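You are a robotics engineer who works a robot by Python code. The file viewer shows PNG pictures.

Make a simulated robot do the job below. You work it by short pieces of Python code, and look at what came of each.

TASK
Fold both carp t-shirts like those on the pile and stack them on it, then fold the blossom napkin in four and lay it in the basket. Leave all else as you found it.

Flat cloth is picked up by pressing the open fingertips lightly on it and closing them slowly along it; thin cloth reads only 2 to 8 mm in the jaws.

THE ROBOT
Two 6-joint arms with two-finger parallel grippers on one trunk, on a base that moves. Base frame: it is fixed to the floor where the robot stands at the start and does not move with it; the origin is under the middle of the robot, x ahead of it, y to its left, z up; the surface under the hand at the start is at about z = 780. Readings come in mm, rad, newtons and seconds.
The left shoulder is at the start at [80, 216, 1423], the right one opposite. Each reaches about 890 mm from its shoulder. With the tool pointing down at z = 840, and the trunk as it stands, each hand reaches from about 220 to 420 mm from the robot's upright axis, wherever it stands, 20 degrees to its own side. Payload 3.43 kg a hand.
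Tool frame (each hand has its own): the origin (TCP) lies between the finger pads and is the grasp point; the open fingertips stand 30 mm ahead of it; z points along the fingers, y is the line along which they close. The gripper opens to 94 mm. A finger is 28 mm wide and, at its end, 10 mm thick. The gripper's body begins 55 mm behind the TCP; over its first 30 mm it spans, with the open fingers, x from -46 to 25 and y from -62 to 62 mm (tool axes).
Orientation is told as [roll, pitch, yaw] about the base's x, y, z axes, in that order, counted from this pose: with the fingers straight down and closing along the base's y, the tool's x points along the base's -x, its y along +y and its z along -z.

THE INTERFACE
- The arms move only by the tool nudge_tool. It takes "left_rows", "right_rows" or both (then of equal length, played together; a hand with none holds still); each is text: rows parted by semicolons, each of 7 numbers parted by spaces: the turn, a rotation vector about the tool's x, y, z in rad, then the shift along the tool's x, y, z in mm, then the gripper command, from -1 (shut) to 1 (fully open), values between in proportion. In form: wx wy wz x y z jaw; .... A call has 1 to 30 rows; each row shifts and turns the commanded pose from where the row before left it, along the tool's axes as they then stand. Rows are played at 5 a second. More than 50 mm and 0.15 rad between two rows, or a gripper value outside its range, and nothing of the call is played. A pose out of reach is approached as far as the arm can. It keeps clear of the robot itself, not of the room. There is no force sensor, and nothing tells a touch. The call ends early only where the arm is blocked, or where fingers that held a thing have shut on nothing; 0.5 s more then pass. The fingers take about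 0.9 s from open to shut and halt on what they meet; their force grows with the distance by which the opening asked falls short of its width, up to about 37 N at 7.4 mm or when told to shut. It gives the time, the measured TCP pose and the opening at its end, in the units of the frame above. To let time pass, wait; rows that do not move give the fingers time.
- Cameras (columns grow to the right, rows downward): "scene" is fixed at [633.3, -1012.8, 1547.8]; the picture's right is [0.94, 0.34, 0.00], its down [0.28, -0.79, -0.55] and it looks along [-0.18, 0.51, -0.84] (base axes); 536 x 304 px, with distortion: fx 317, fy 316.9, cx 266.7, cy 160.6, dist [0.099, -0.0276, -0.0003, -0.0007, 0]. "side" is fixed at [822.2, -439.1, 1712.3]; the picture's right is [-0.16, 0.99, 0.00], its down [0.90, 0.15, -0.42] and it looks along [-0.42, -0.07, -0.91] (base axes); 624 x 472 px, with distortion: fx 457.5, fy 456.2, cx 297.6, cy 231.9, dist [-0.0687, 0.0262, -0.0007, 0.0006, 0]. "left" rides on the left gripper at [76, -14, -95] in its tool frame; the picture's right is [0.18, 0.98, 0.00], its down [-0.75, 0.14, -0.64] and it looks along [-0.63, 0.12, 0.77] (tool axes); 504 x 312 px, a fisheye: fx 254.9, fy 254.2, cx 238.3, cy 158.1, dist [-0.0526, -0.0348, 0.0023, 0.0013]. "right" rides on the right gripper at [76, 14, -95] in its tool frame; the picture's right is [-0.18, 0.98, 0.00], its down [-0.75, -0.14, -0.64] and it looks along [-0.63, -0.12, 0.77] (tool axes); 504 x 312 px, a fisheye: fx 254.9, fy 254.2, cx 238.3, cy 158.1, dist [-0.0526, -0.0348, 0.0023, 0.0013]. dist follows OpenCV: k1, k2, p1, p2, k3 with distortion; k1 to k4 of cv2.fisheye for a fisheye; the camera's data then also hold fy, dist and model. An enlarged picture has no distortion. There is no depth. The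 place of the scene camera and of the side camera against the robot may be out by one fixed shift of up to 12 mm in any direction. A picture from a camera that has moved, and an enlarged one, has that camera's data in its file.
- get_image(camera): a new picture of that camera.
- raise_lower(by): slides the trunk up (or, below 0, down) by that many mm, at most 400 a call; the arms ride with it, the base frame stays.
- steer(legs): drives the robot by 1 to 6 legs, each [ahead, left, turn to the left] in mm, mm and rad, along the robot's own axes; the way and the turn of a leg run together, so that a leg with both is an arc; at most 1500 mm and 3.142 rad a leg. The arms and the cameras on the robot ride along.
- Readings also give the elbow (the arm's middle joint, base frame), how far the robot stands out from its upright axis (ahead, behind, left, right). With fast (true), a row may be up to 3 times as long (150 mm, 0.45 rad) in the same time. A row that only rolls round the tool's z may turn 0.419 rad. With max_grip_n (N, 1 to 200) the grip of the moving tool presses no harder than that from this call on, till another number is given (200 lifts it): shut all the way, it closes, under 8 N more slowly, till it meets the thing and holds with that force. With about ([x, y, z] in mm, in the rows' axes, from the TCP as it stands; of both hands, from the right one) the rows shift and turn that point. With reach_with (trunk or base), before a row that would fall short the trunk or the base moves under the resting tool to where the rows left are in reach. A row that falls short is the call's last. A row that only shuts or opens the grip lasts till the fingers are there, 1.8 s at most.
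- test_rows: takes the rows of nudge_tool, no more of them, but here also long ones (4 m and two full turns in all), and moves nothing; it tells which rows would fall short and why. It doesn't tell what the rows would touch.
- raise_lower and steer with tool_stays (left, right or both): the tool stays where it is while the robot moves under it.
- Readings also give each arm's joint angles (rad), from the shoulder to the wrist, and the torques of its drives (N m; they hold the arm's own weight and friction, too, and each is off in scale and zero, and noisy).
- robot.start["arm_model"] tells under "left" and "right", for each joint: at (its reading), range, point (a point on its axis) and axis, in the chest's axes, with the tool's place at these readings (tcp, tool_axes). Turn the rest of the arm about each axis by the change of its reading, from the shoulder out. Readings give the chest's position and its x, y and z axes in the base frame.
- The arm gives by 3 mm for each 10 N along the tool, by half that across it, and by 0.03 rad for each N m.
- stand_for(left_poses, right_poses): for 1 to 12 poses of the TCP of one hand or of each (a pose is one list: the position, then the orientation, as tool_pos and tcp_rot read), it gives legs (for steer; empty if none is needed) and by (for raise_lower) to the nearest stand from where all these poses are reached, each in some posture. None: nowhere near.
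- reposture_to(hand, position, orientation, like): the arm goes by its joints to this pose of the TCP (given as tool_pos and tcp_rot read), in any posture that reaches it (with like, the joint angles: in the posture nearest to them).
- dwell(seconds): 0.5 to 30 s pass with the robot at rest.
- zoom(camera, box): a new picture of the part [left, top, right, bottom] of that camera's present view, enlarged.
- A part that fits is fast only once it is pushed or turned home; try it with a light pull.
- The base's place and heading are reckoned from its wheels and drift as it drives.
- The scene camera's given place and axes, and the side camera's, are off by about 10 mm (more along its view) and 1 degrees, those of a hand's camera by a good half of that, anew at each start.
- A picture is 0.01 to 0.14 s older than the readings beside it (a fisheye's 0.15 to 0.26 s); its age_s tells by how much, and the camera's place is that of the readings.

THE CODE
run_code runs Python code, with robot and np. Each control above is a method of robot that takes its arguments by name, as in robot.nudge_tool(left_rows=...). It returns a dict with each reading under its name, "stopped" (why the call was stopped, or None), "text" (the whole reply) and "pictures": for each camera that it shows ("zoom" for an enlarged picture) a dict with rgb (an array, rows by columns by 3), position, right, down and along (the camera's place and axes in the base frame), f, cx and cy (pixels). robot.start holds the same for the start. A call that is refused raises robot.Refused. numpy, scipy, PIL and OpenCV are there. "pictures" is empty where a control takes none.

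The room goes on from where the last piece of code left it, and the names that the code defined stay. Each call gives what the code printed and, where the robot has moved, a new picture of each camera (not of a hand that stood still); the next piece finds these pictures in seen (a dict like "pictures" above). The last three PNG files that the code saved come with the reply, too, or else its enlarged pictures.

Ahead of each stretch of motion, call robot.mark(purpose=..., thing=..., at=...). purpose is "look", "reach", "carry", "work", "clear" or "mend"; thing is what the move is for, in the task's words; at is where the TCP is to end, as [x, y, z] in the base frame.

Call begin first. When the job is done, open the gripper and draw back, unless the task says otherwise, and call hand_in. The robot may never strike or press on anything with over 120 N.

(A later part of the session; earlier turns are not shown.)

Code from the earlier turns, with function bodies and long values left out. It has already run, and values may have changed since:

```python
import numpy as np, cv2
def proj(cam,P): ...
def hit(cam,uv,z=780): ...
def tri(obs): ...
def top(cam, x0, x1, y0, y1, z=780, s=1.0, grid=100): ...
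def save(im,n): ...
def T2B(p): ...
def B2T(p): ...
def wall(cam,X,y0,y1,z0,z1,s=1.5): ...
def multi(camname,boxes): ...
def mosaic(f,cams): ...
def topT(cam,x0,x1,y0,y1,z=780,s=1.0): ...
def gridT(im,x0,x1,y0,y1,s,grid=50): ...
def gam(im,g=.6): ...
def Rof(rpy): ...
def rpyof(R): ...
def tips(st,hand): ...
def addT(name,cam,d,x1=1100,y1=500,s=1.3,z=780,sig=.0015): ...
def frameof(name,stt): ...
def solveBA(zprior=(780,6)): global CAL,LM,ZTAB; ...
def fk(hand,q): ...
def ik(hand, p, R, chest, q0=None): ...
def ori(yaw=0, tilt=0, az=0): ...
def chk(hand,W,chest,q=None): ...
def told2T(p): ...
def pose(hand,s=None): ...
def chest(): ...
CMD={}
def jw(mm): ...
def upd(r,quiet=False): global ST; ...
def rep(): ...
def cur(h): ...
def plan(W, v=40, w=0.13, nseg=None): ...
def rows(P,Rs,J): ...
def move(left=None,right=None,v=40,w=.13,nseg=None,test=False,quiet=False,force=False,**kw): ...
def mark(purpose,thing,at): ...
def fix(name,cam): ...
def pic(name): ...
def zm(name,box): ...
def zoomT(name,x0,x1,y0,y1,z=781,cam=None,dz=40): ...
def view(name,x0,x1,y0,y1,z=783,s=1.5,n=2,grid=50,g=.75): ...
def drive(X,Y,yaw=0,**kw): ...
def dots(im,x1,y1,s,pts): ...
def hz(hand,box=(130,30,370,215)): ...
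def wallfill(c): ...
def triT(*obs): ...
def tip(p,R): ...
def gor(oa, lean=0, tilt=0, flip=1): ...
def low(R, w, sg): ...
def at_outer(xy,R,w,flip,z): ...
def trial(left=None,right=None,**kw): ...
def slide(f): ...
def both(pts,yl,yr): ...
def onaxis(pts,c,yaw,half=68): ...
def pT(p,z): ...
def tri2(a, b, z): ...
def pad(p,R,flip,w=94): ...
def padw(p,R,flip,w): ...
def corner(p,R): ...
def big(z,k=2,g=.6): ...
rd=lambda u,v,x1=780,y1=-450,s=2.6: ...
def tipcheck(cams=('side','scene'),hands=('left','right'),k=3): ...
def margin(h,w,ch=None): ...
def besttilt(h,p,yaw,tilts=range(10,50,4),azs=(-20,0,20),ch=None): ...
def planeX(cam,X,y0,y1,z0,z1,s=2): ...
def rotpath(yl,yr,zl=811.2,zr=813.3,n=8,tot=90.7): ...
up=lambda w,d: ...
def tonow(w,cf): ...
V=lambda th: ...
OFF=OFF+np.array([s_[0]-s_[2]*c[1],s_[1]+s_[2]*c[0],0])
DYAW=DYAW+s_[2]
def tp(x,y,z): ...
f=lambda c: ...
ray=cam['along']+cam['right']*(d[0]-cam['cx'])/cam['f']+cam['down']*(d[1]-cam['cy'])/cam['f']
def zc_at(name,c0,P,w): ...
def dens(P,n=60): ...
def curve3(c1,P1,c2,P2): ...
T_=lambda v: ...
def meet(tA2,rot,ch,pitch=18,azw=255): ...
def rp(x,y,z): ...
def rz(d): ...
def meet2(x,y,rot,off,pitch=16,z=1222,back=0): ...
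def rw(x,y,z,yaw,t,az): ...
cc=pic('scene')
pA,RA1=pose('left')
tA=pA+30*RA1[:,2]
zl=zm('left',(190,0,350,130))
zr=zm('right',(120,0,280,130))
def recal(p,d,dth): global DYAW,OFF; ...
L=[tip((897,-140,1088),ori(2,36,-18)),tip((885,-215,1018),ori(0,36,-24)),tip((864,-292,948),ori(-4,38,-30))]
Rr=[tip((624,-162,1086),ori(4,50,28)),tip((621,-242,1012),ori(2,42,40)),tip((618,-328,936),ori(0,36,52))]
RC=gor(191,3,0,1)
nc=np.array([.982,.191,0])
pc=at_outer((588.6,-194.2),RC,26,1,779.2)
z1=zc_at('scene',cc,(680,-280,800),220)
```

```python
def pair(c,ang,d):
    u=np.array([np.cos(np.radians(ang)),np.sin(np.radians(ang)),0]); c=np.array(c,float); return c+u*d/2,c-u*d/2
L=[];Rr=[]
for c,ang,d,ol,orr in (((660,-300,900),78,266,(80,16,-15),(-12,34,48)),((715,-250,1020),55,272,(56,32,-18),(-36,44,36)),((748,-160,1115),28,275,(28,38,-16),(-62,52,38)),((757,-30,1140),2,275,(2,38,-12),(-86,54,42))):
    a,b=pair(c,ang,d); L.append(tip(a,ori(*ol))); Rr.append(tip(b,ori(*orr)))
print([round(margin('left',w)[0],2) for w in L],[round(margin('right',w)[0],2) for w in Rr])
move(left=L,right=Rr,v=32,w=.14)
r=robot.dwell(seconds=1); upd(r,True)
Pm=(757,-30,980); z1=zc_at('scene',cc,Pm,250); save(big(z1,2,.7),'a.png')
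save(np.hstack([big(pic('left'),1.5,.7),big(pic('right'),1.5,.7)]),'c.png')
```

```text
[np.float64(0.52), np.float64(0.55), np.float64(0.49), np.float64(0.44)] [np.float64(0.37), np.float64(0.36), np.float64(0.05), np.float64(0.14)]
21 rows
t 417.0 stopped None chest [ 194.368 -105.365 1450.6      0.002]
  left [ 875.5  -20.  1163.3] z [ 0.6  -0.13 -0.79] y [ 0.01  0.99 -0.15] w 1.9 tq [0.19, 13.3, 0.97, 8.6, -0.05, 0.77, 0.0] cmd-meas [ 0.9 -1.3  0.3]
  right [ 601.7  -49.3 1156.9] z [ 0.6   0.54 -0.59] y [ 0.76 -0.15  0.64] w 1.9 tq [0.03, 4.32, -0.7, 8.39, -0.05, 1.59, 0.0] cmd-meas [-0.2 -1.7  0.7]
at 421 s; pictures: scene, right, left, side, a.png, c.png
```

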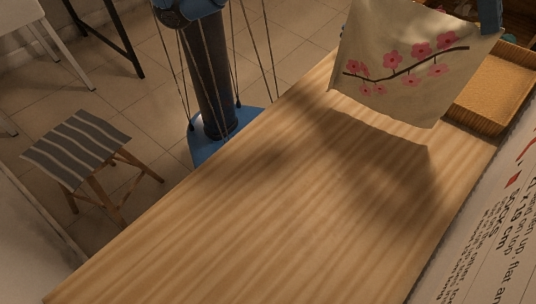

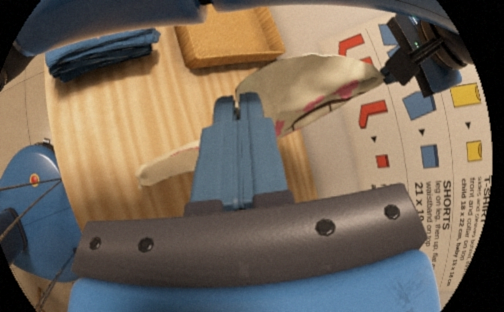

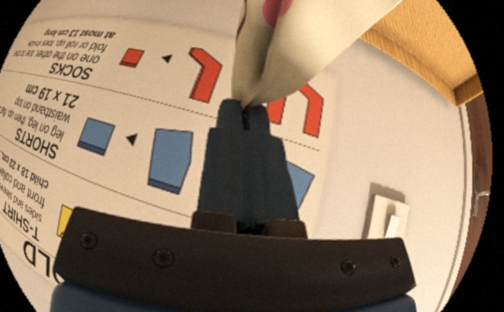

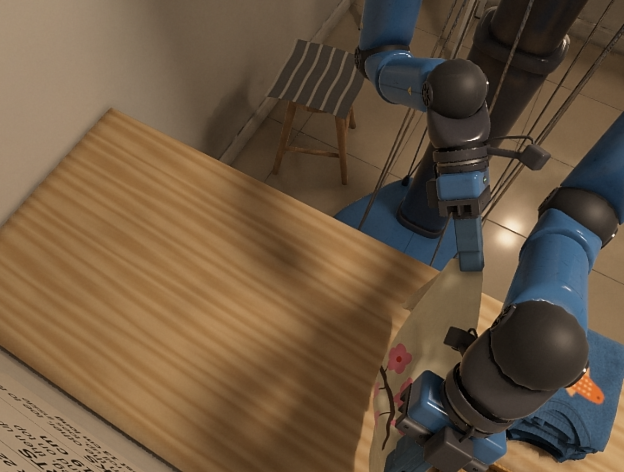

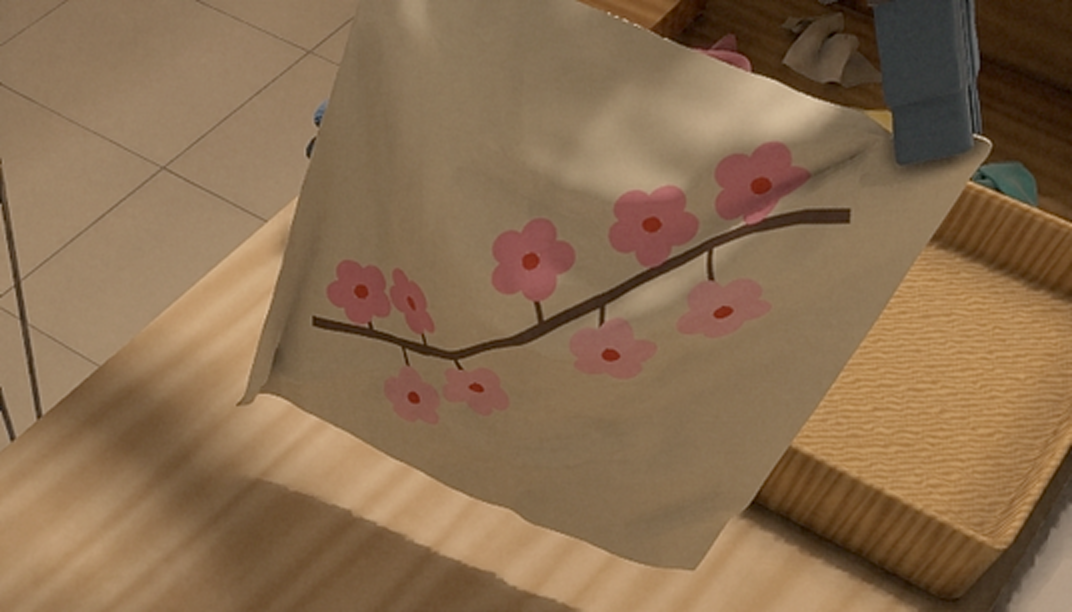

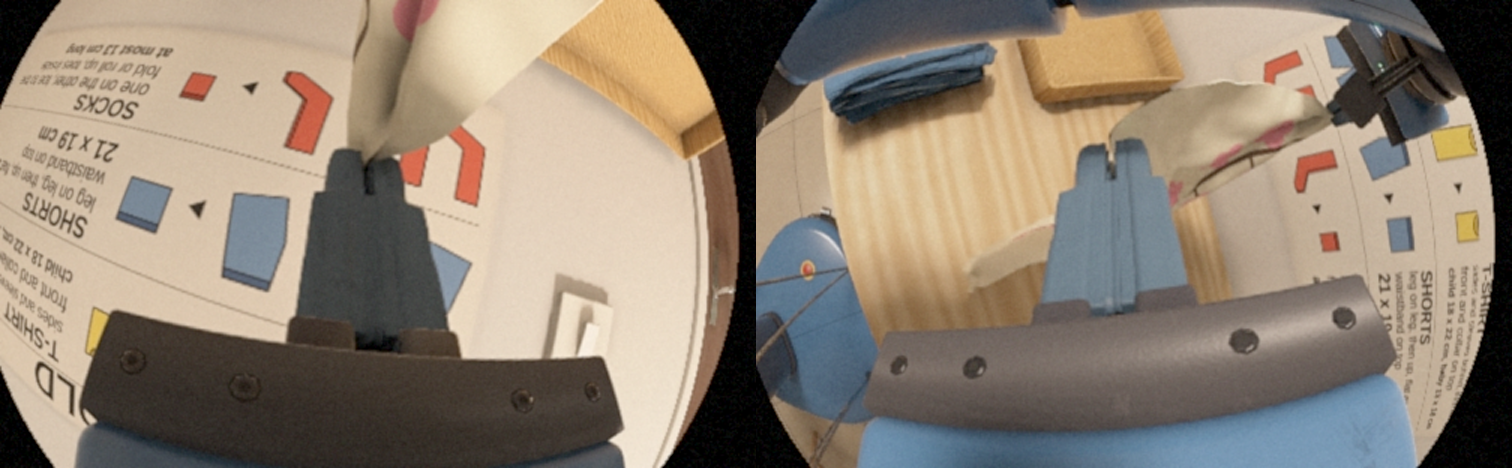

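```python
zr=zm('right',(120,120,220,200)); z2=zm('side',(350,240,500,354))
save(big(zr,1.2,.7),'a.png'); save(big(z2,1.6,.7),'b.png')
def hitY(cam,uv,Y):
    o=B2T(cam['position']); d=T_(ray(cam,uv)[0]); return o+d*(Y-o[1])/d[1]
for nm,uv in (('A',(238,404)),('B',(695,570)),('Ccorner',(992,145))):
    print(nm,[hitY(z1,np.array(uv)/2,Y).round() for Y in (-55,-35,-15)])
zr2=zm('right',(220,30,400,150)); save(big(zr2,1.6,.7),'c.png')
```

```text
A [array([583., -55., 796.]), array([572., -35., 773.]), array([562., -15., 751.])]
B [array([908., -55., 870.]), array([907., -35., 850.]), array([907., -15., 830.])]
Ccorner [array([ 913.,  -55., 1167.]), array([ 912.,  -35., 1156.]), array([ 912.,  -15., 1144.])]
at 421 s; pictures: a.png, b.png, c.png
```

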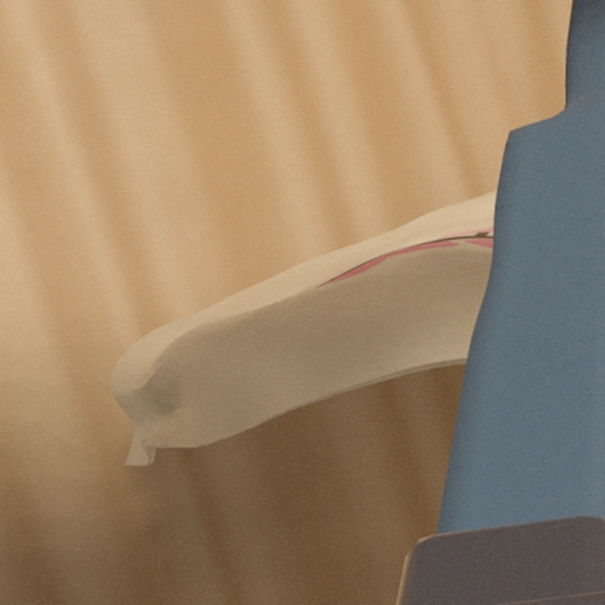

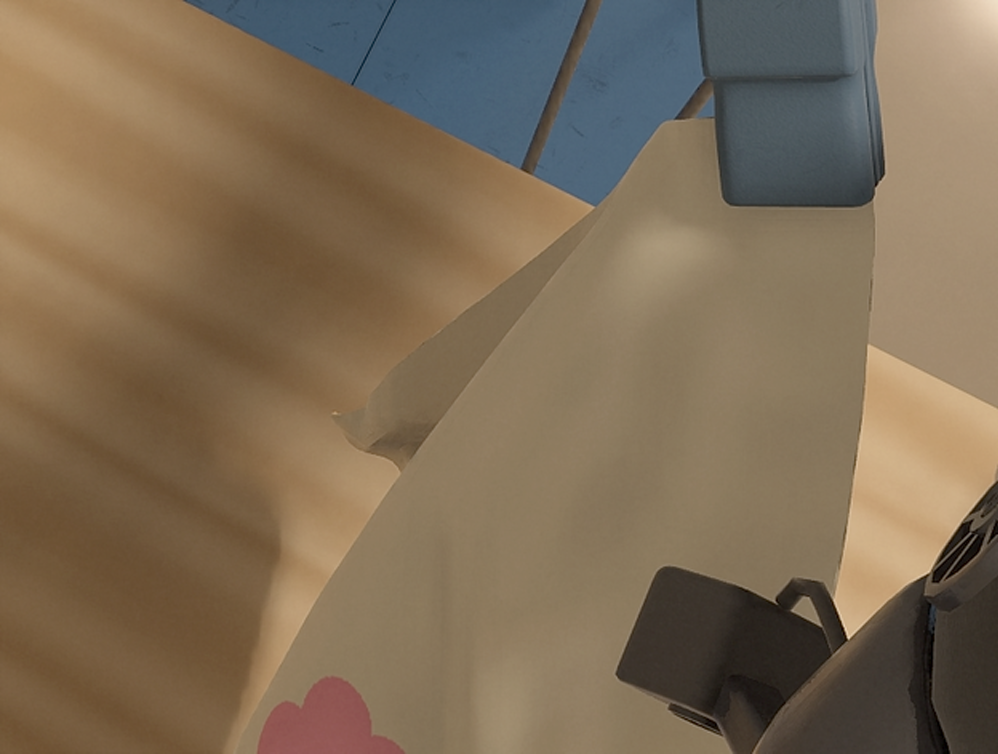

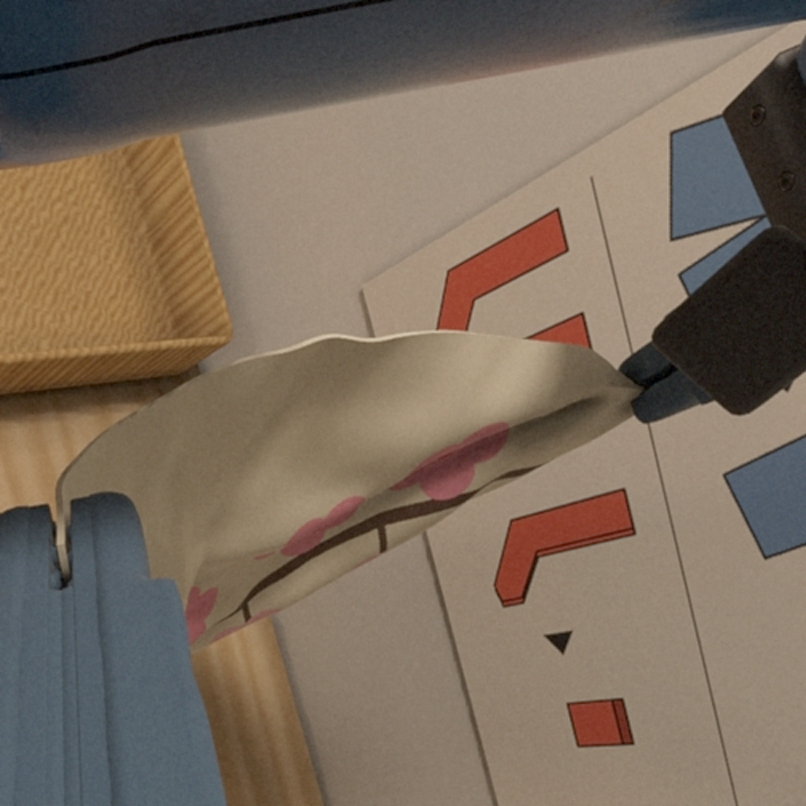

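```python
print('A',triT((z2,np.array([335,413])/1.6),(zr,np.array([127,465])/1.2),(z1,np.array([238,404])/2)))
cs=pic('side'); z3=zm('side',(320,370,455,472)); save(big(z3,1.4,.7),'a.png')
print('bl1',triT((z1,np.array([531,261])/2),(cs,np.array([399,359.]))))
# branch ends give the scale
save(big(zm('left',(200,0,400,110)),1.4,.7),'b.png')
```

```text
A (array([599.3, -80.2, 828. ]), [2.7, 4.0, 3.4])
bl1 (array([ 746.4,  -56.7, 1016.5]), [0.5, 0.5])
at 421 s; pictures: a.png, b.png
```

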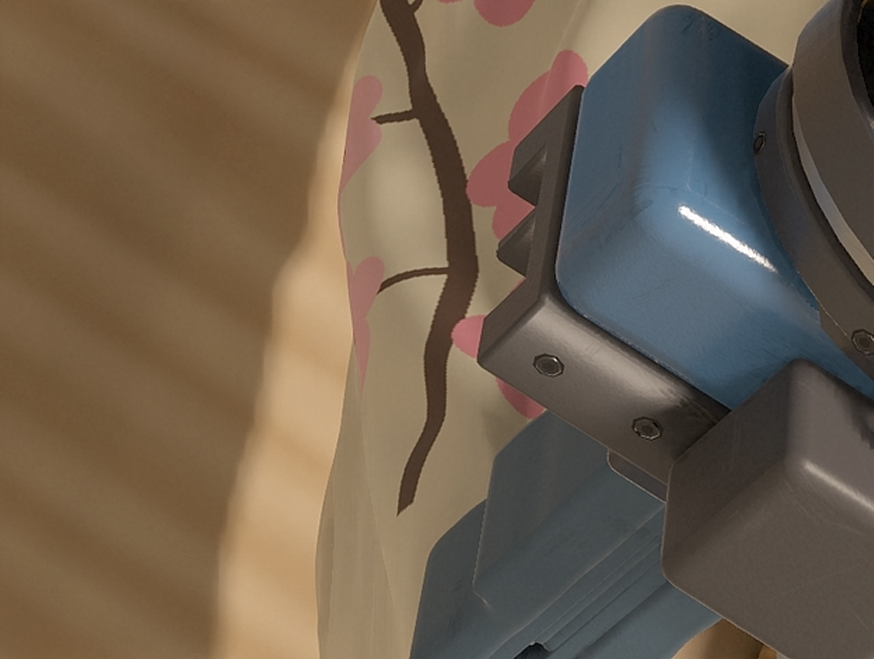

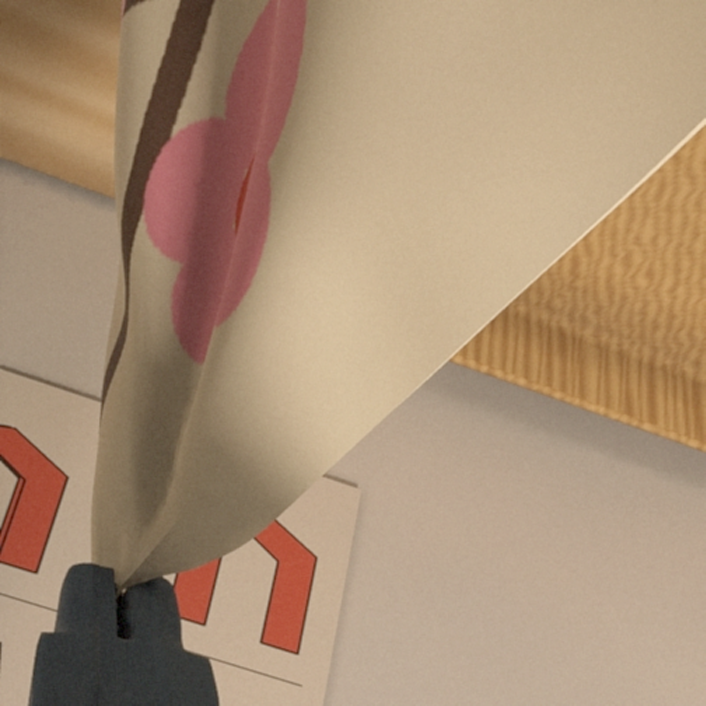

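```python
cs=pic('side'); cc=pic('scene')
save(cv2.resize(gam(cs['rgb'],.8),None,fx=2,fy=2,interpolation=cv2.INTER_CUBIC),'a.png')
save(cv2.resize(gam(cc['rgb'],.8),None,fx=2.5,fy=2.5,interpolation=cv2.INTER_CUBIC),'b.png')
save(view('side',450,1100,-650,500,s=1.0,n=2),'c.png')
rep()
```

```text
t 418.3 stopped None chest [ 194.209 -106.382 1450.6      0.002]
  left [ 876.1  -20.8 1163.5] z [ 0.6  -0.13 -0.79] y [ 0.02  0.99 -0.15] w 1.9 tq [0.37, 13.93, 0.89, 8.71, 0.04, 0.77, -0.01] cmd-meas [ 0.3 -0.6  0.1]
  right [ 601.8  -51.  1156.6] z [ 0.6   0.54 -0.59] y [ 0.76 -0.15  0.64] w 1.9 tq [-0.27, 5.0, -0.31, 8.75, -0.08, 1.53, 0.02] cmd-meas [-0.2 -0.   1. ]
at 421 s; pictures: a.png, b.png, c.png
```

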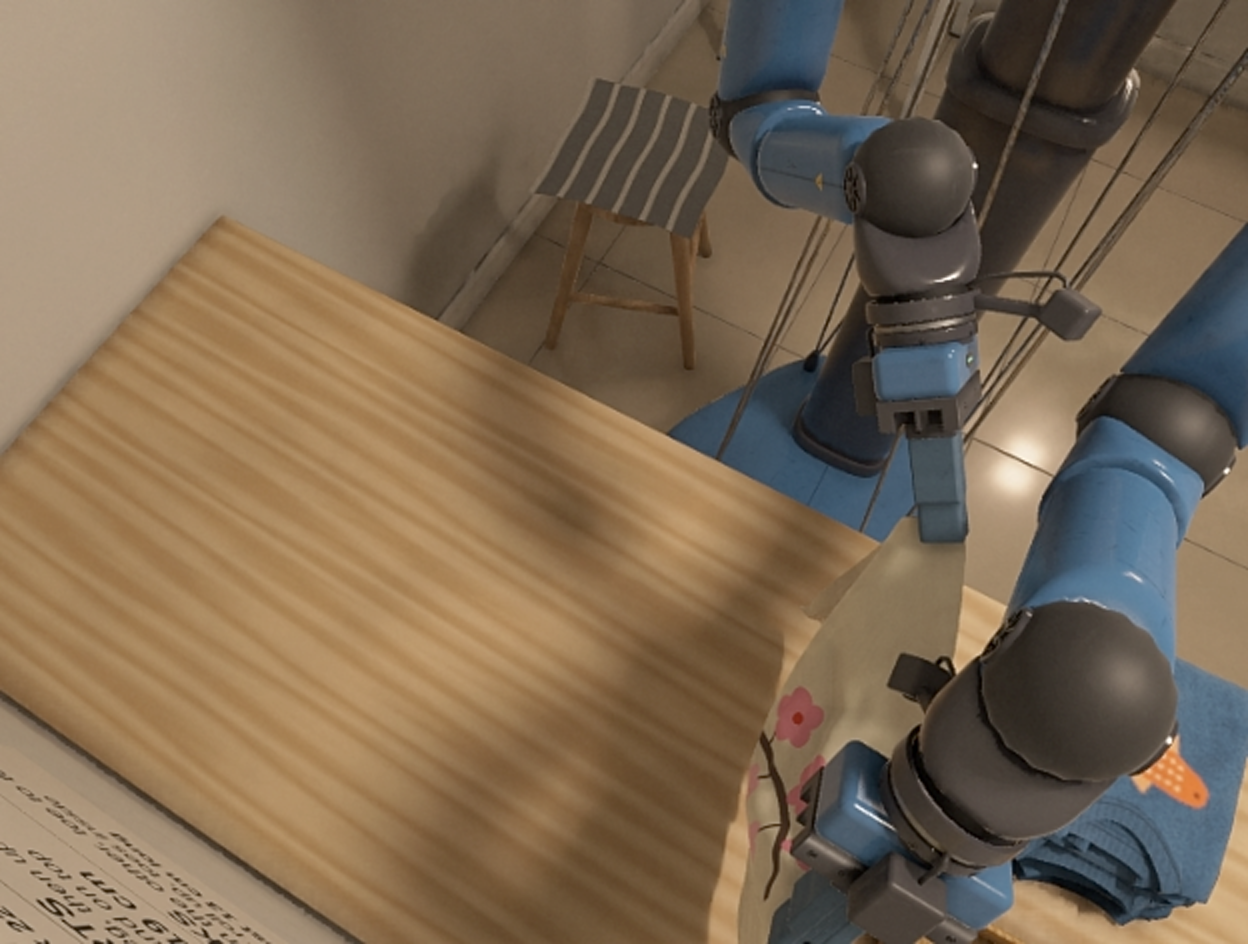

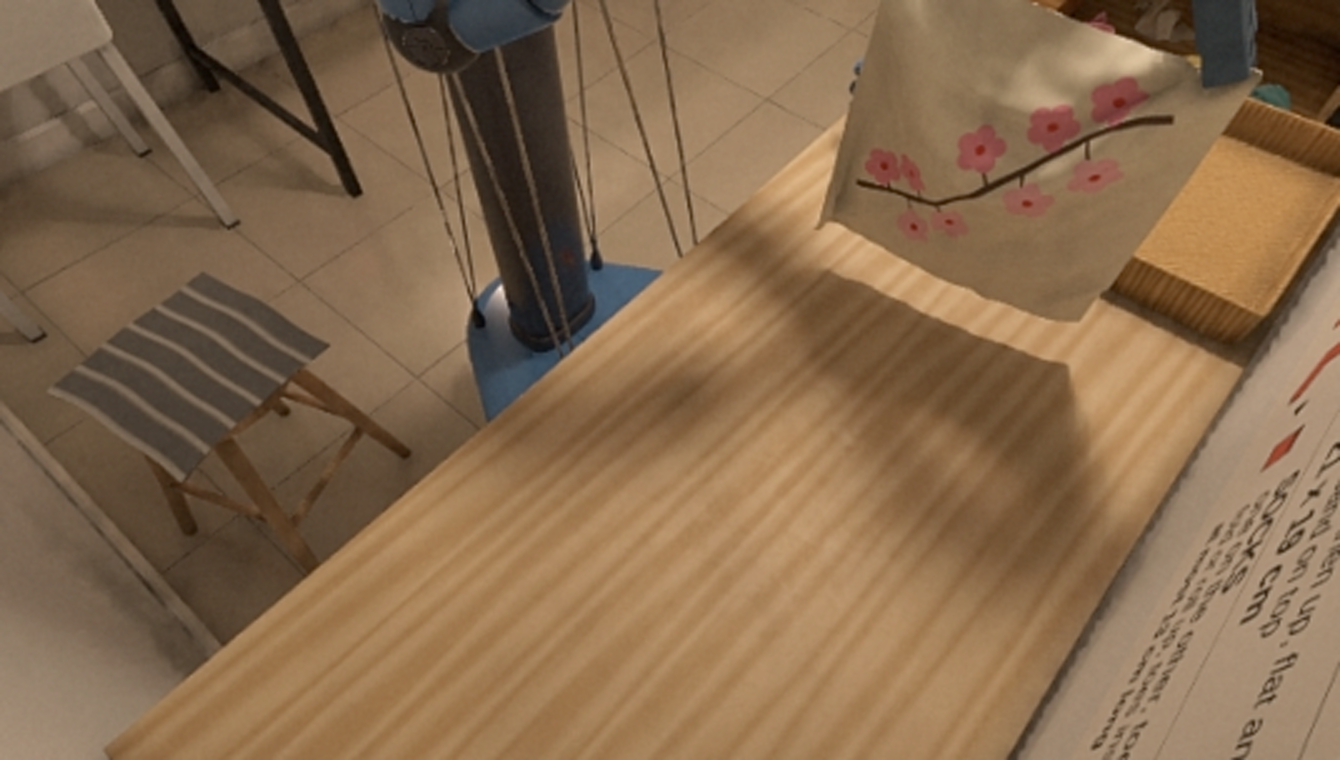

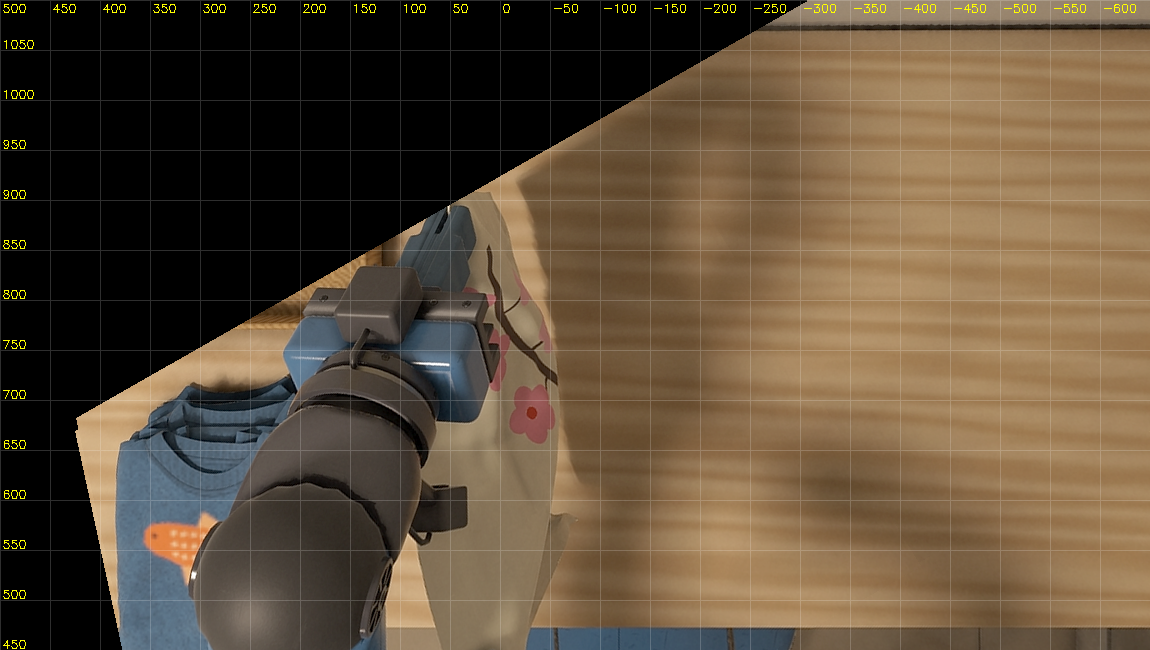

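```python
cl=pic('left'); cr=pic('right')
save(np.vstack([np.hstack([cv2.resize(gam(cl['rgb'],.7),None,fx=1.5,fy=1.5),cv2.resize(gam(cr['rgb'],.7),None,fx=1.5,fy=1.5)])]),'a.png')
z=zm('scene',(380,100,536,304)); print(z['rgb'].shape)
save(np.rot90(big(z,2,.8),1).copy(),'b.png')
save(np.hstack([hz('left'),hz('right')]),'c.png')
```

```text
(306, 536, 3)
at 421 s; pictures: a.png, b.png, c.png
```

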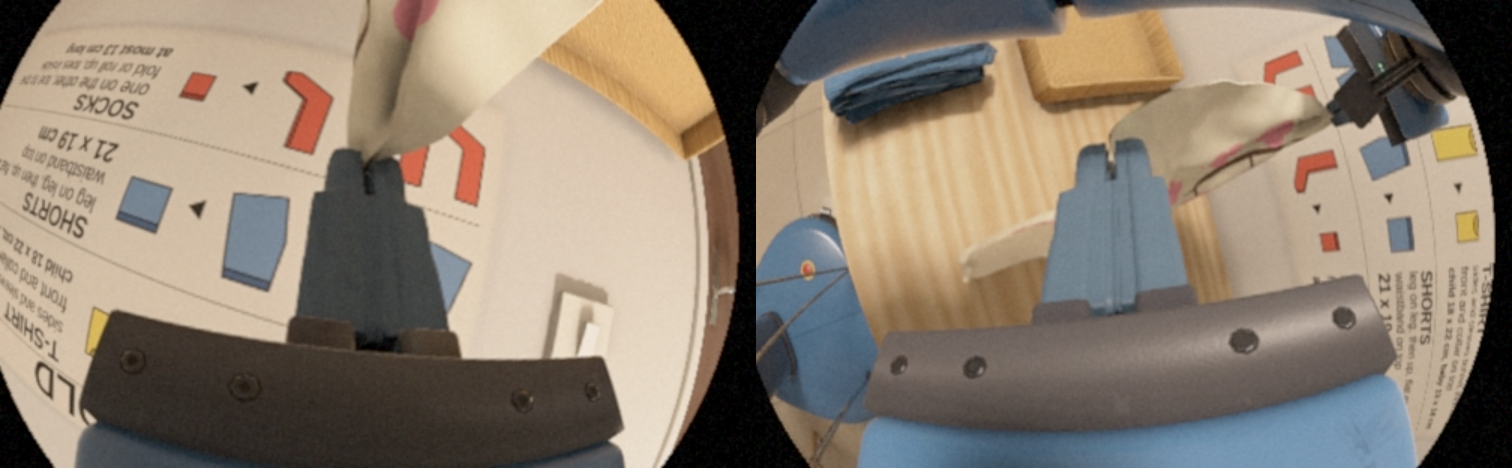

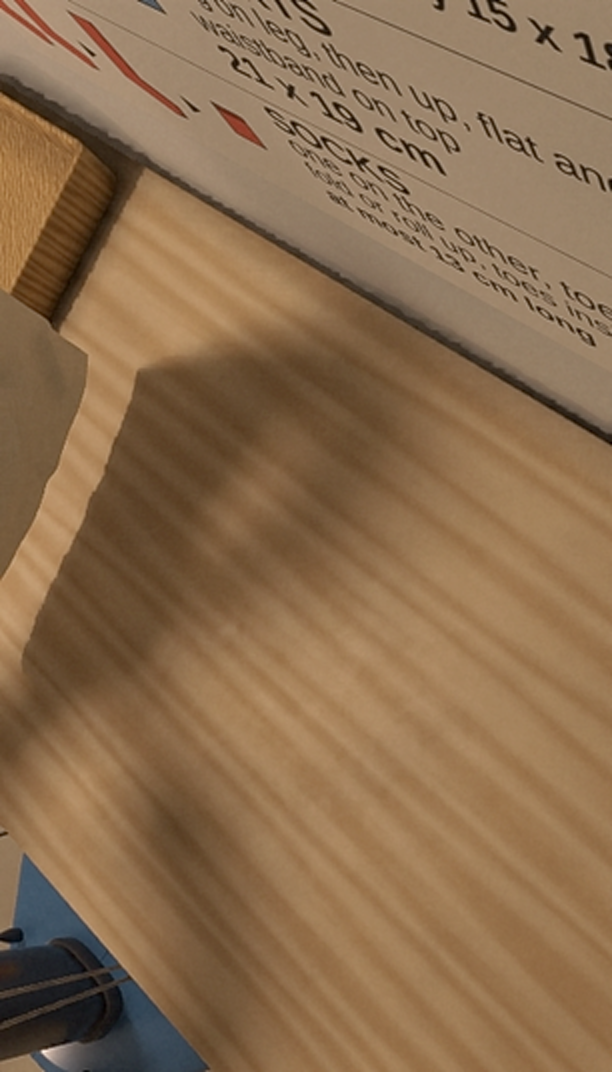

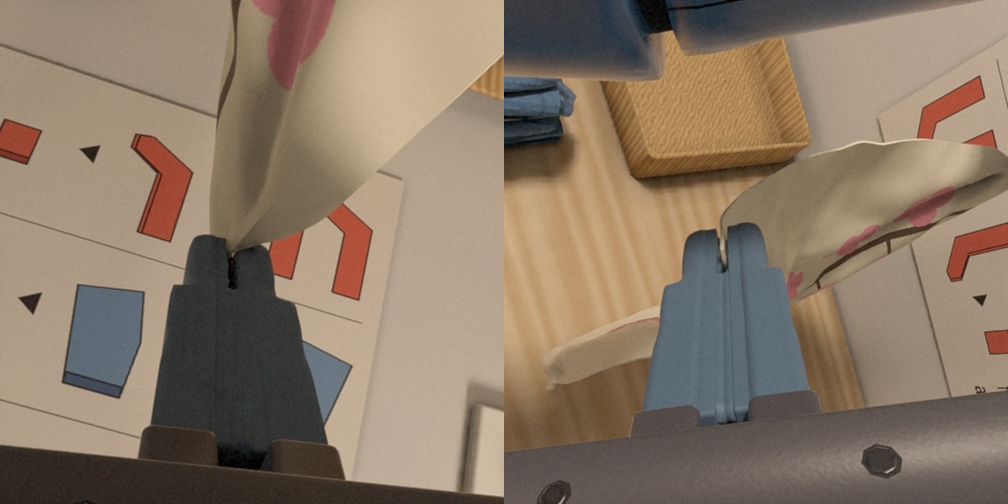

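```python
ch=chest()
def mg(h,p,o,z):
    m,q=margin(h,tip(p,ori(*o)),(ch[0],ch[1],z,ch[3])); return round(float(m),2)
for z in (1450,1380,1320,1270):
    print('chest',z,'now',mg('left',(894,-25,1140),(2,38,-12),z),mg('right',(620,-34,1140),(-86,54,42),z))
    print('  rev L',[ (o,mg('left',(840,-320,930),o,z)) for o in [(0,30,-10),(0,20,0),(0,35,-30),(-20,30,-20)]])
    print('  rev R',[ (o,mg('right',(556,-320,930),o,z)) for o in [(-86,45,42),(-90,30,20),(-110,35,30),(-100,30,0),(-120,30,0),(-90,10,0)]])
    print('  end L',[ (o,mg('left',(840,-100,795),o,z)) for o in [(0,35,-45),(0,45,-45),(0,30,-70),(20,40,-70),(30,35,-90),(0,40,-90),(45,35,-120)]])
    print('  end R',[ (o,mg('right',(556,-100,795),o,z)) for o in [(-90,30,0),(-90,45,0),(-110,35,-20),(-120,35,-30),(-135,35,-45),(-135,20,-45),(-100,35,-40)]])
```

```text
chest 1450 now 0.43 0.14
  rev L [((0, 30, -10), -0.02), ((0, 20, 0), -0.24), ((0, 35, -30), 0.67), ((-20, 30, -20), 0.45)]
  rev R [((-86, 45, 42), 0.46), ((-90, 30, 20), 0.32), ((-110, 35, 30), 0.35), ((-100, 30, 0), 0.3), ((-120, 30, 0), 0.3), ((-90, 10, 0), 0.28)]
  end L [((0, 35, -45), 0.59), ((0, 45, -45), 0.59), ((0, 30, -70), -0.14), ((20, 40, -70), -0.16), ((30, 35, -90), -0.4), ((0, 40, -90), -0.45), ((45, 35, -120), -0.78)]
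  end R [((-90, 30, 0), 0.35), ((-90, 45, 0), -0.01), ((-110, 35, -20), -0.14), ((-120, 35, -30), -0.36), ((-135, 35, -45), -0.71), ((-135, 20, -45), -0.42), ((-100, 35, -40), 0.12)]
chest 1380 now 0.26 0.04
  rev L [((0, 30, -10), 0.75), ((0, 20, 0), -0.03), ((0, 35, -30), 0.92), ((-20, 30, -20), 0.83)]
  rev R [((-86, 45, 42), 0.25), ((-90, 30, 20), 0.11), ((-110, 35, 30), 0.15), ((-100, 30, 0), 0.09), ((-120, 30, 0), 0.09), ((-90, 10, 0), 0.03)]
  end L [((0, 35, -45), 1.03), ((0, 45, -45), 1.05), ((0, 30, -70), 0.74), ((20, 40, -70), 0.73), ((30, 35, -90), -0.07), ((0, 40, -90), -0.11), ((45, 35, -120), -0.48)]
  end R [((-90, 30, 0), 0.45), ((-90, 45, 0), 0.16), ((-110, 35, -20), 0.02), ((-120, 35, -30), -0.2), ((-135, 35, -45), -0.55), ((-135, 20, -45), -0.33), ((-100, 35, -40), 0.25)]
chest 1320 now 0.14 -0.04
  rev L [((0, 30, -10), 0.66), ((0, 20, 0), 0.58), ((0, 35, -30), 0.75), ((-20, 30, -20), 0.68)]
  rev R [((-86, 45, 42), 0.09), ((-90, 30, 20), -0.1), ((-110, 35, 30), -0.02), ((-100, 30, 0), -0.19), ((-120, 30, 0), -0.19), ((-90, 10, 0), -0.27)]
  end L [((0, 35, -45), 0.86), ((0, 45, -45), 1.03), ((0, 30, -70), 0.67), ((20, 40, -70), 0.75), ((30, 35, -90), 0.62), ((0, 40, -90), 0.64), ((45, 35, -120), -0.27)]
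  end R [((-90, 30, 0), 0.52), ((-90, 45, 0), 0.29), ((-110, 35, -20), 0.13), ((-120, 35, -30), -0.03), ((-135, 35, -45), -0.38), ((-135, 20, -45), -0.23), ((-100, 35, -40), 0.17)]
chest 1270 now 0.04 -0.17
  rev L [((0, 30, -10), 0.54), ((0, 20, 0), 0.48), ((0, 35, -30), 0.62), ((-20, 30, -20), 0.55)]
  rev R [((-86, 45, 42), -0.06), ((-90, 30, 20), -0.39), ((-110, 35, 30), -0.3), ((-100, 30, 0), -0.49), ((-120, 30, 0), -0.49), ((-90, 10, 0), -0.57)]
  end L [((0, 35, -45), 0.72), ((0, 45, -45), 0.89), ((0, 30, -70), 0.53), ((20, 40, -70), 0.62), ((30, 35, -90), 0.47), ((0, 40, -90), 0.49), ((45, 35, -120), -0.11)]
  end R [((-90, 30, 0), 0.37), ((-90, 45, 0), 0.39), ((-110, 35, -20), 0.22), ((-120, 35, -30), 0.08), ((-135, 35, -45), -0.22), ((-135, 20, -45), -0.14), ((-100, 35, -40), 0.04)]
at 421 s; pictures: none, as the robot has not moved
```

```python
mark('work','blossom napkin',(835,-315,965))
Lw=[tip((874,-28,1104),ori(1,37,-14)),tip((858,-92,1060),ori(0,36,-18)),tip((850,-200,996),ori(0,35,-22)),tip((850,-325,940),ori(0,35,-26))]
Rw=[tip((594,-30,1104),ori(-87,50,40)),tip((576,-92,1060),ori(-88,46,36)),tip((568,-200,996),ori(-89,42,32)),tip((568,-325,940),ori(-90,38,28))]
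move(left=Lw,right=Rw,v=[16,22,24,22])
save(view('side',450,1000,-450,100,s=1.8,n=2),'a.png')
save(view('scene',450,1000,-450,100,s=1.8,n=2),'b.png')
```

```text
TEST 20 rows: right hand would fall short: row 19, 20 (row 19: the arm would meet the robot's body; short by 5.0 mm and 0.0 rad; no clear posture reaches the last pose from here; it does with the base -71.0 mm ahead and 71.0 to the left; it does with the tool turned by [0.07, 0.244, 0.07] rad about the base axes; with reach_with the robot looks for a place from which the rows are in reach)
Traceback (most recent call last):
  File "code173", line 4, in <module>
    move(left=Lw,right=Rw,v=[16,22,24,22])
    ~~~~^^^^^^^^^^^^^^^^^^^^^^^^^^^^^^^^^^
  File "code10", line 59, in move
    raise RuntimeError('not in reach')
RuntimeError: not in reach
at 421 s; pictures: scene, side
```

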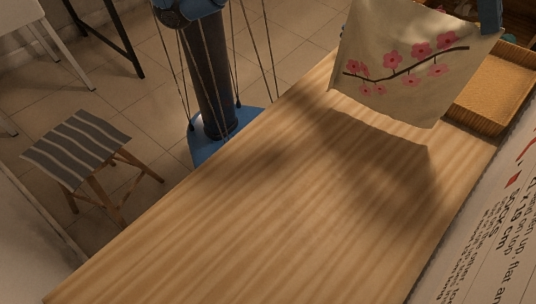

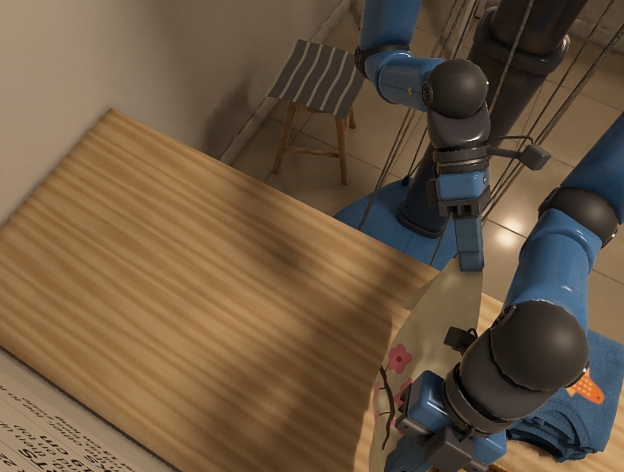

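```python
for dx,o in [(0,(-88,42,45)),(0,(-90,30,45)),(12,(-90,38,28)),(12,(-88,42,42)),(22,(-88,40,35))]:
    Lw=[tip((874+dx/2,-28,1104),ori(1,37,-14)),tip((858+dx,-92,1060),ori(0,36,-18)),tip((850+dx,-200,996),ori(0,36,-22)),tip((850+dx,-325,940),ori(0,38,-28)),
        tip((850+dx,-245,935),ori(0,40,-34)),tip((850+dx,-160,865),ori(0,44,-42)),tip((850+dx,-105,797),ori(0,46,-45))]
    Rw=[tip((594+dx/2,-30,1104),ori(-87,50,42)),tip((576+dx,-92,1060),ori(-88,46,42)),tip((568+dx,-200,996),ori(-89,42,42)),tip((568+dx,-325,940),ori(*o)),
        tip((568+dx,-245,935),ori(-92,36,20)),tip((568+dx,-160,865),ori(-96,35,-15)),tip((568+dx,-105,797),ori(-100,35,-35))]
    print(dx,o); trial(left=Lw,right=Rw)
```

```text
0 (-88, 42, 45)
right hand would fall short: row 4 (row 4: the arm would meet the robot's body; short by 53.0 mm and 0.017 rad; another posture of the arm reaches the last pose; with reach_with the robot looks for a place from which the rows are in reach)
0 (-90, 30, 45)
every row is in reach
12 (-90, 38, 28)
right hand would fall short: row 4 (row 4: the arm would meet the robot's body; short by 12.0 mm and 0.017 rad; another posture of the arm reaches the last pose; with reach_with the robot looks for a place from which the rows are in reach)
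12 (-88, 42, 42)
right hand would fall short: row 4 (row 4: the arm would meet the robot's body; short by 39.0 mm and 0.0 rad; another posture of the arm reaches the last pose; with reach_with the robot looks for a place from which the rows are in reach)
22 (-88, 40, 35)
left hand would fall short: row 7 (row 7: the arm is stretched; short by 11.0 mm and 0.017 rad; the last pose is in reach with the trunk moved by -100.0 mm; with reach_with the robot looks for a place from which the rows are in reach)
right hand would fall short: row 4 (row 4: the arm would meet the robot's body; short by 14.0 mm and 0.017 rad; another posture of the arm reaches the last pose; with reach_with the robot looks for a place from which the rows are in reach)
at 421 s; pictures: scene, side
```

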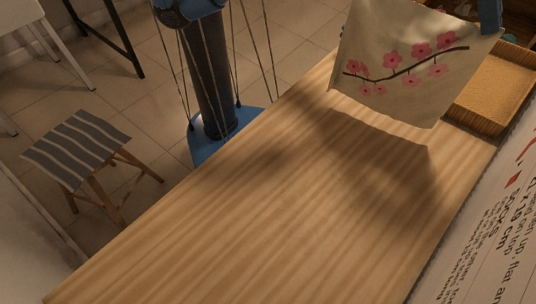

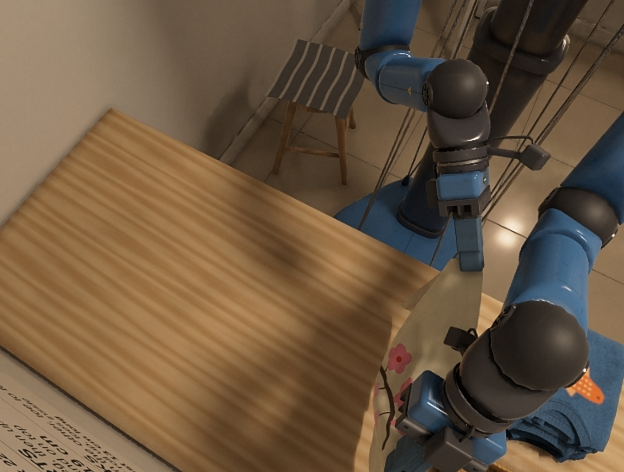

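```python
mark('work','blossom napkin',(837,-315,965))
Lw=[tip((876,-28,1104),ori(1,37,-14)),tip((860,-92,1060),ori(0,36,-18)),tip((853,-200,996),ori(0,36,-22)),tip((853,-325,940),ori(0,38,-28))]
Rw=[tip((596,-30,1104),ori(-87,49,41)),tip((578,-92,1060),ori(-88,43,38)),tip((571,-200,996),ori(-89,35,34)),tip((571,-325,940),ori(-90,27,28))]
move(left=Lw,right=Rw,v=[16,22,24,22])
save(view('side',450,1000,-450,100,s=1.8,n=2),'a.png')
save(view('scene',450,1000,-450,100,s=1.8,n=2),'b.png')
```

```text
20 rows
t 425.2 stopped None chest [ 193.859 -106.298 1450.6      0.002]
  left [ 836.5 -316.6  964.5] z [ 0.54 -0.29 -0.79] y [ 0.09  0.95 -0.29] w 1.9 tq [0.68, 15.63, 0.9, 10.02, -0.11, 0.75, -0.07] cmd-meas [ 0.2  0.3 -0.9]
  right [ 559.  -331.6  965.8] z [ 0.41  0.21 -0.89] y [ 0.91 -0.05  0.41] w 1.9 tq [-0.92, 0.79, -0.69, 9.68, 0.13, 0.77, 0.02] cmd-meas [-0.   0.2  0.9]
at 426 s; pictures: scene, right, left, side, a.png, b.png
```

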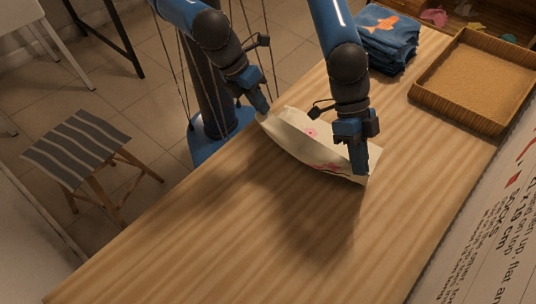

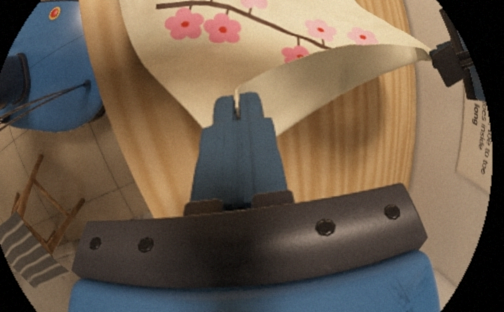

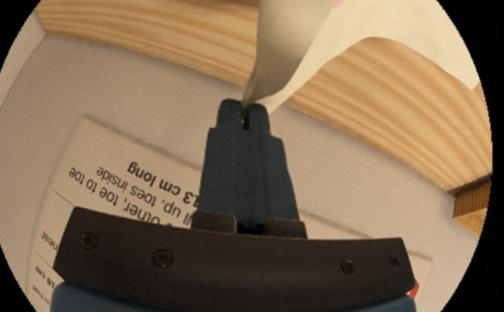

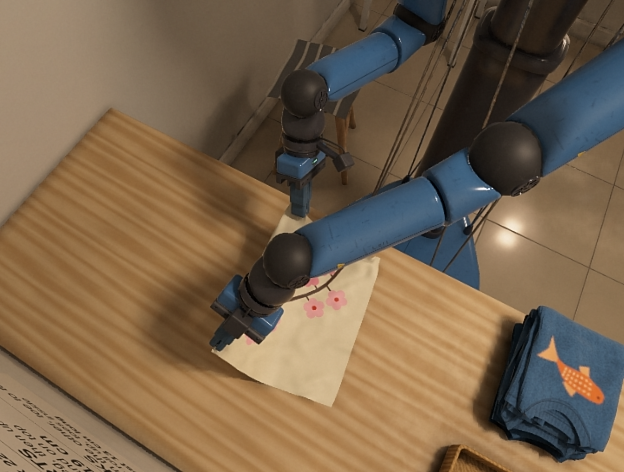

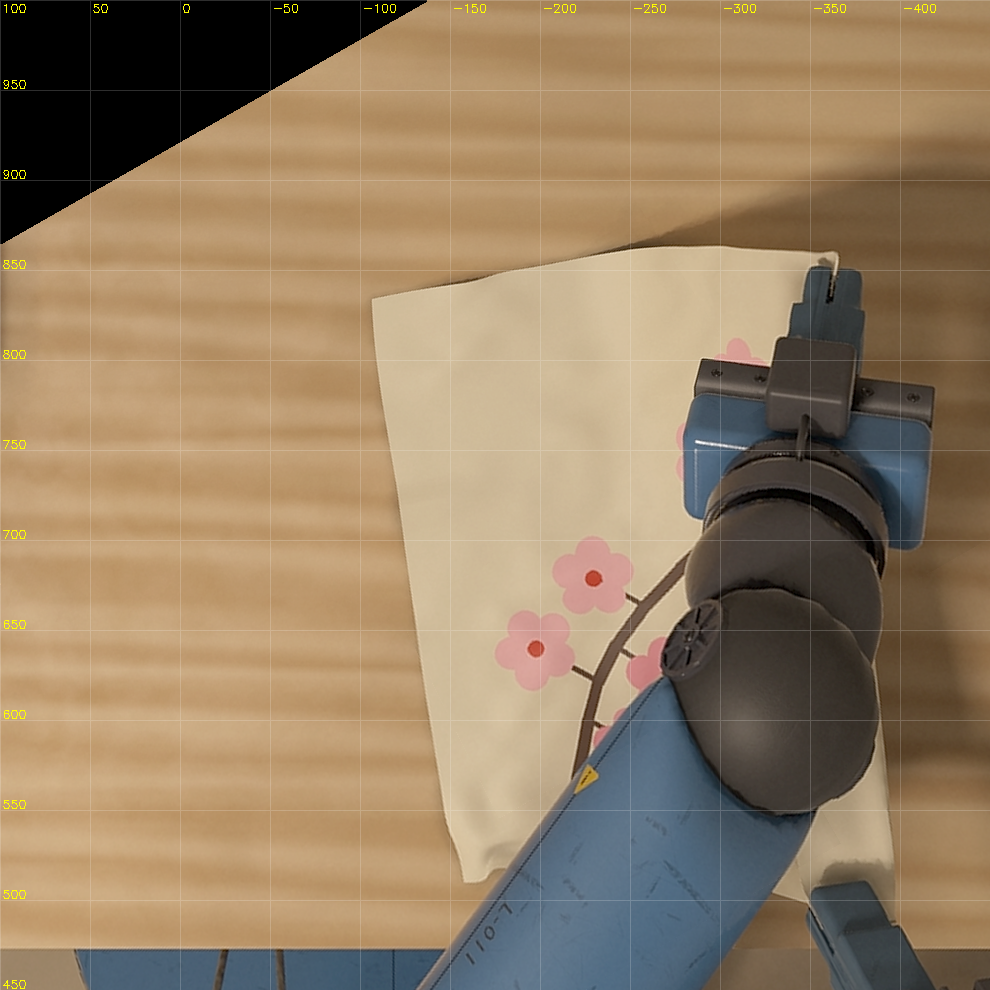

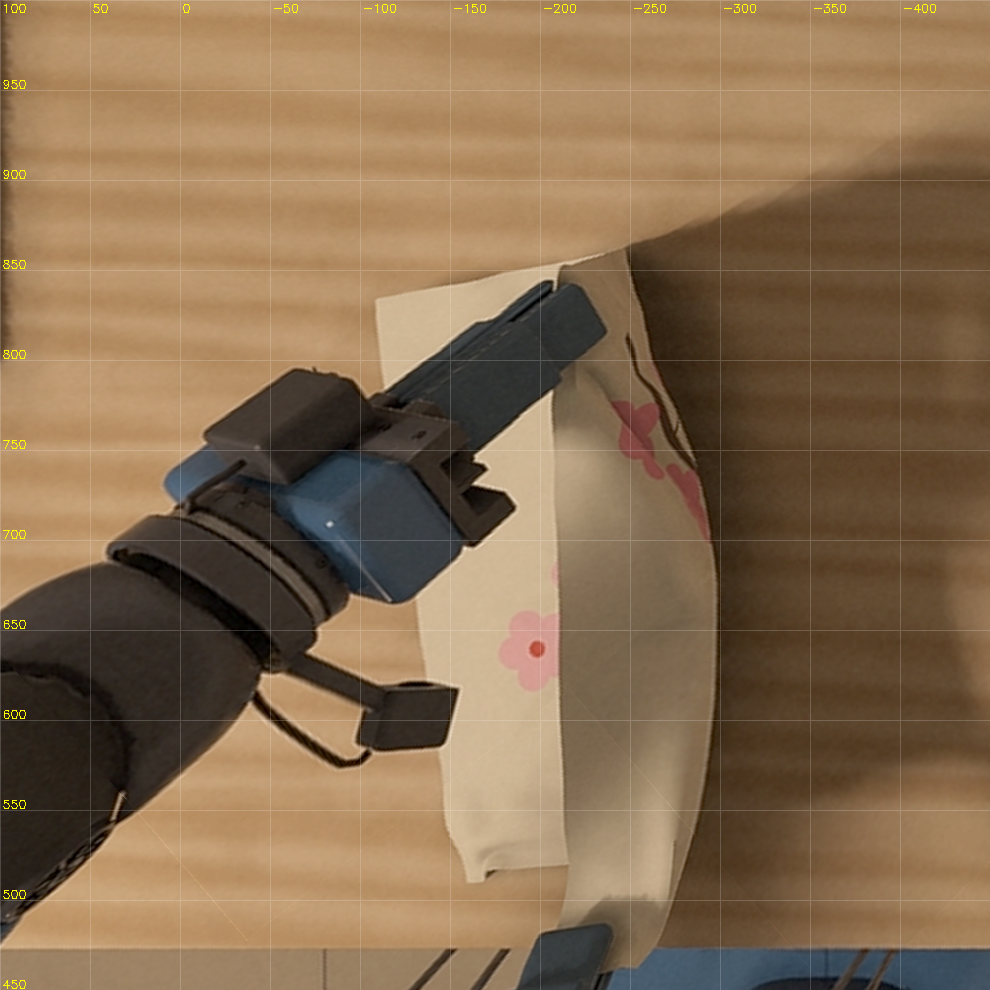

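```python
cs=pic('side'); cc=pic('scene')
pL=pose('left'); pR=pose('right'); tL=pL[0]+30*pL[1][:,2]; tR=pR[0]+30*pR[1][:,2]
ims=[gam(zc_at('side',cs,tL,105)['rgb'],.7)[:400,:],gam(zc_at('side',cs,tR,105)['rgb'],.7)[:400,:]]
save(np.hstack(ims),'a.png')
ims=[gam(zc_at('scene',cc,tL,90)['rgb'],.6),gam(zc_at('scene',cc,tR,90)['rgb'],.6),gam(zc_at('scene',cc,(515,-160,783),90)['rgb'],.6)]
save(np.hstack(ims),'b.png')
save(np.hstack([hz('left'),hz('right')]),'c.png')
th=np.radians(8.4); U=np.array([np.cos(th),np.sin(th),0]); Nn=np.array([-U[1],U[0],0]); B0=np.array([834,-107,781.])
def fp(a,s,h): return B0-a*U-s*Nn+np.array([0,0,h])
Lw=[tip(fp(13,150,132),ori(4,40,-31)),tip(fp(14,92,100),ori(8,43,-35)),tip(fp(15,48,60),ori(8,46,-38)),tip(fp(15,28,36),ori(8,46,-38)),tip(fp(15,15,14),ori(8,46,-38))]
Rw=[tip(fp(296,142,132),ori(-90,25,12)),tip(fp(298,92,100),ori(-92,27,-12)),tip(fp(299,48,60),ori(-94,31,-28)),tip(fp(299,28,36),ori(-95,33,-32)),tip(fp(299,15,14),ori(-95,33,-32))]
print([ (l[0].round(),r[0].round()) for l,r in zip(Lw,Rw)])
trial(left=Lw,right=Rw)
```

```text
[(array([ 827., -247.,  936.]), array([ 550., -293.,  940.])), (array([ 817., -188.,  903.]), array([ 539., -239.,  908.])), (array([ 809., -143.,  862.]), array([ 532., -191.,  867.])), (array([ 806., -124.,  838.]), array([ 528., -170.,  842.])), (array([ 804., -111.,  816.]), array([ 527., -157.,  820.]))]
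every row is in reach
at 426 s; pictures: scene, side, a.png, b.png, c.png
```

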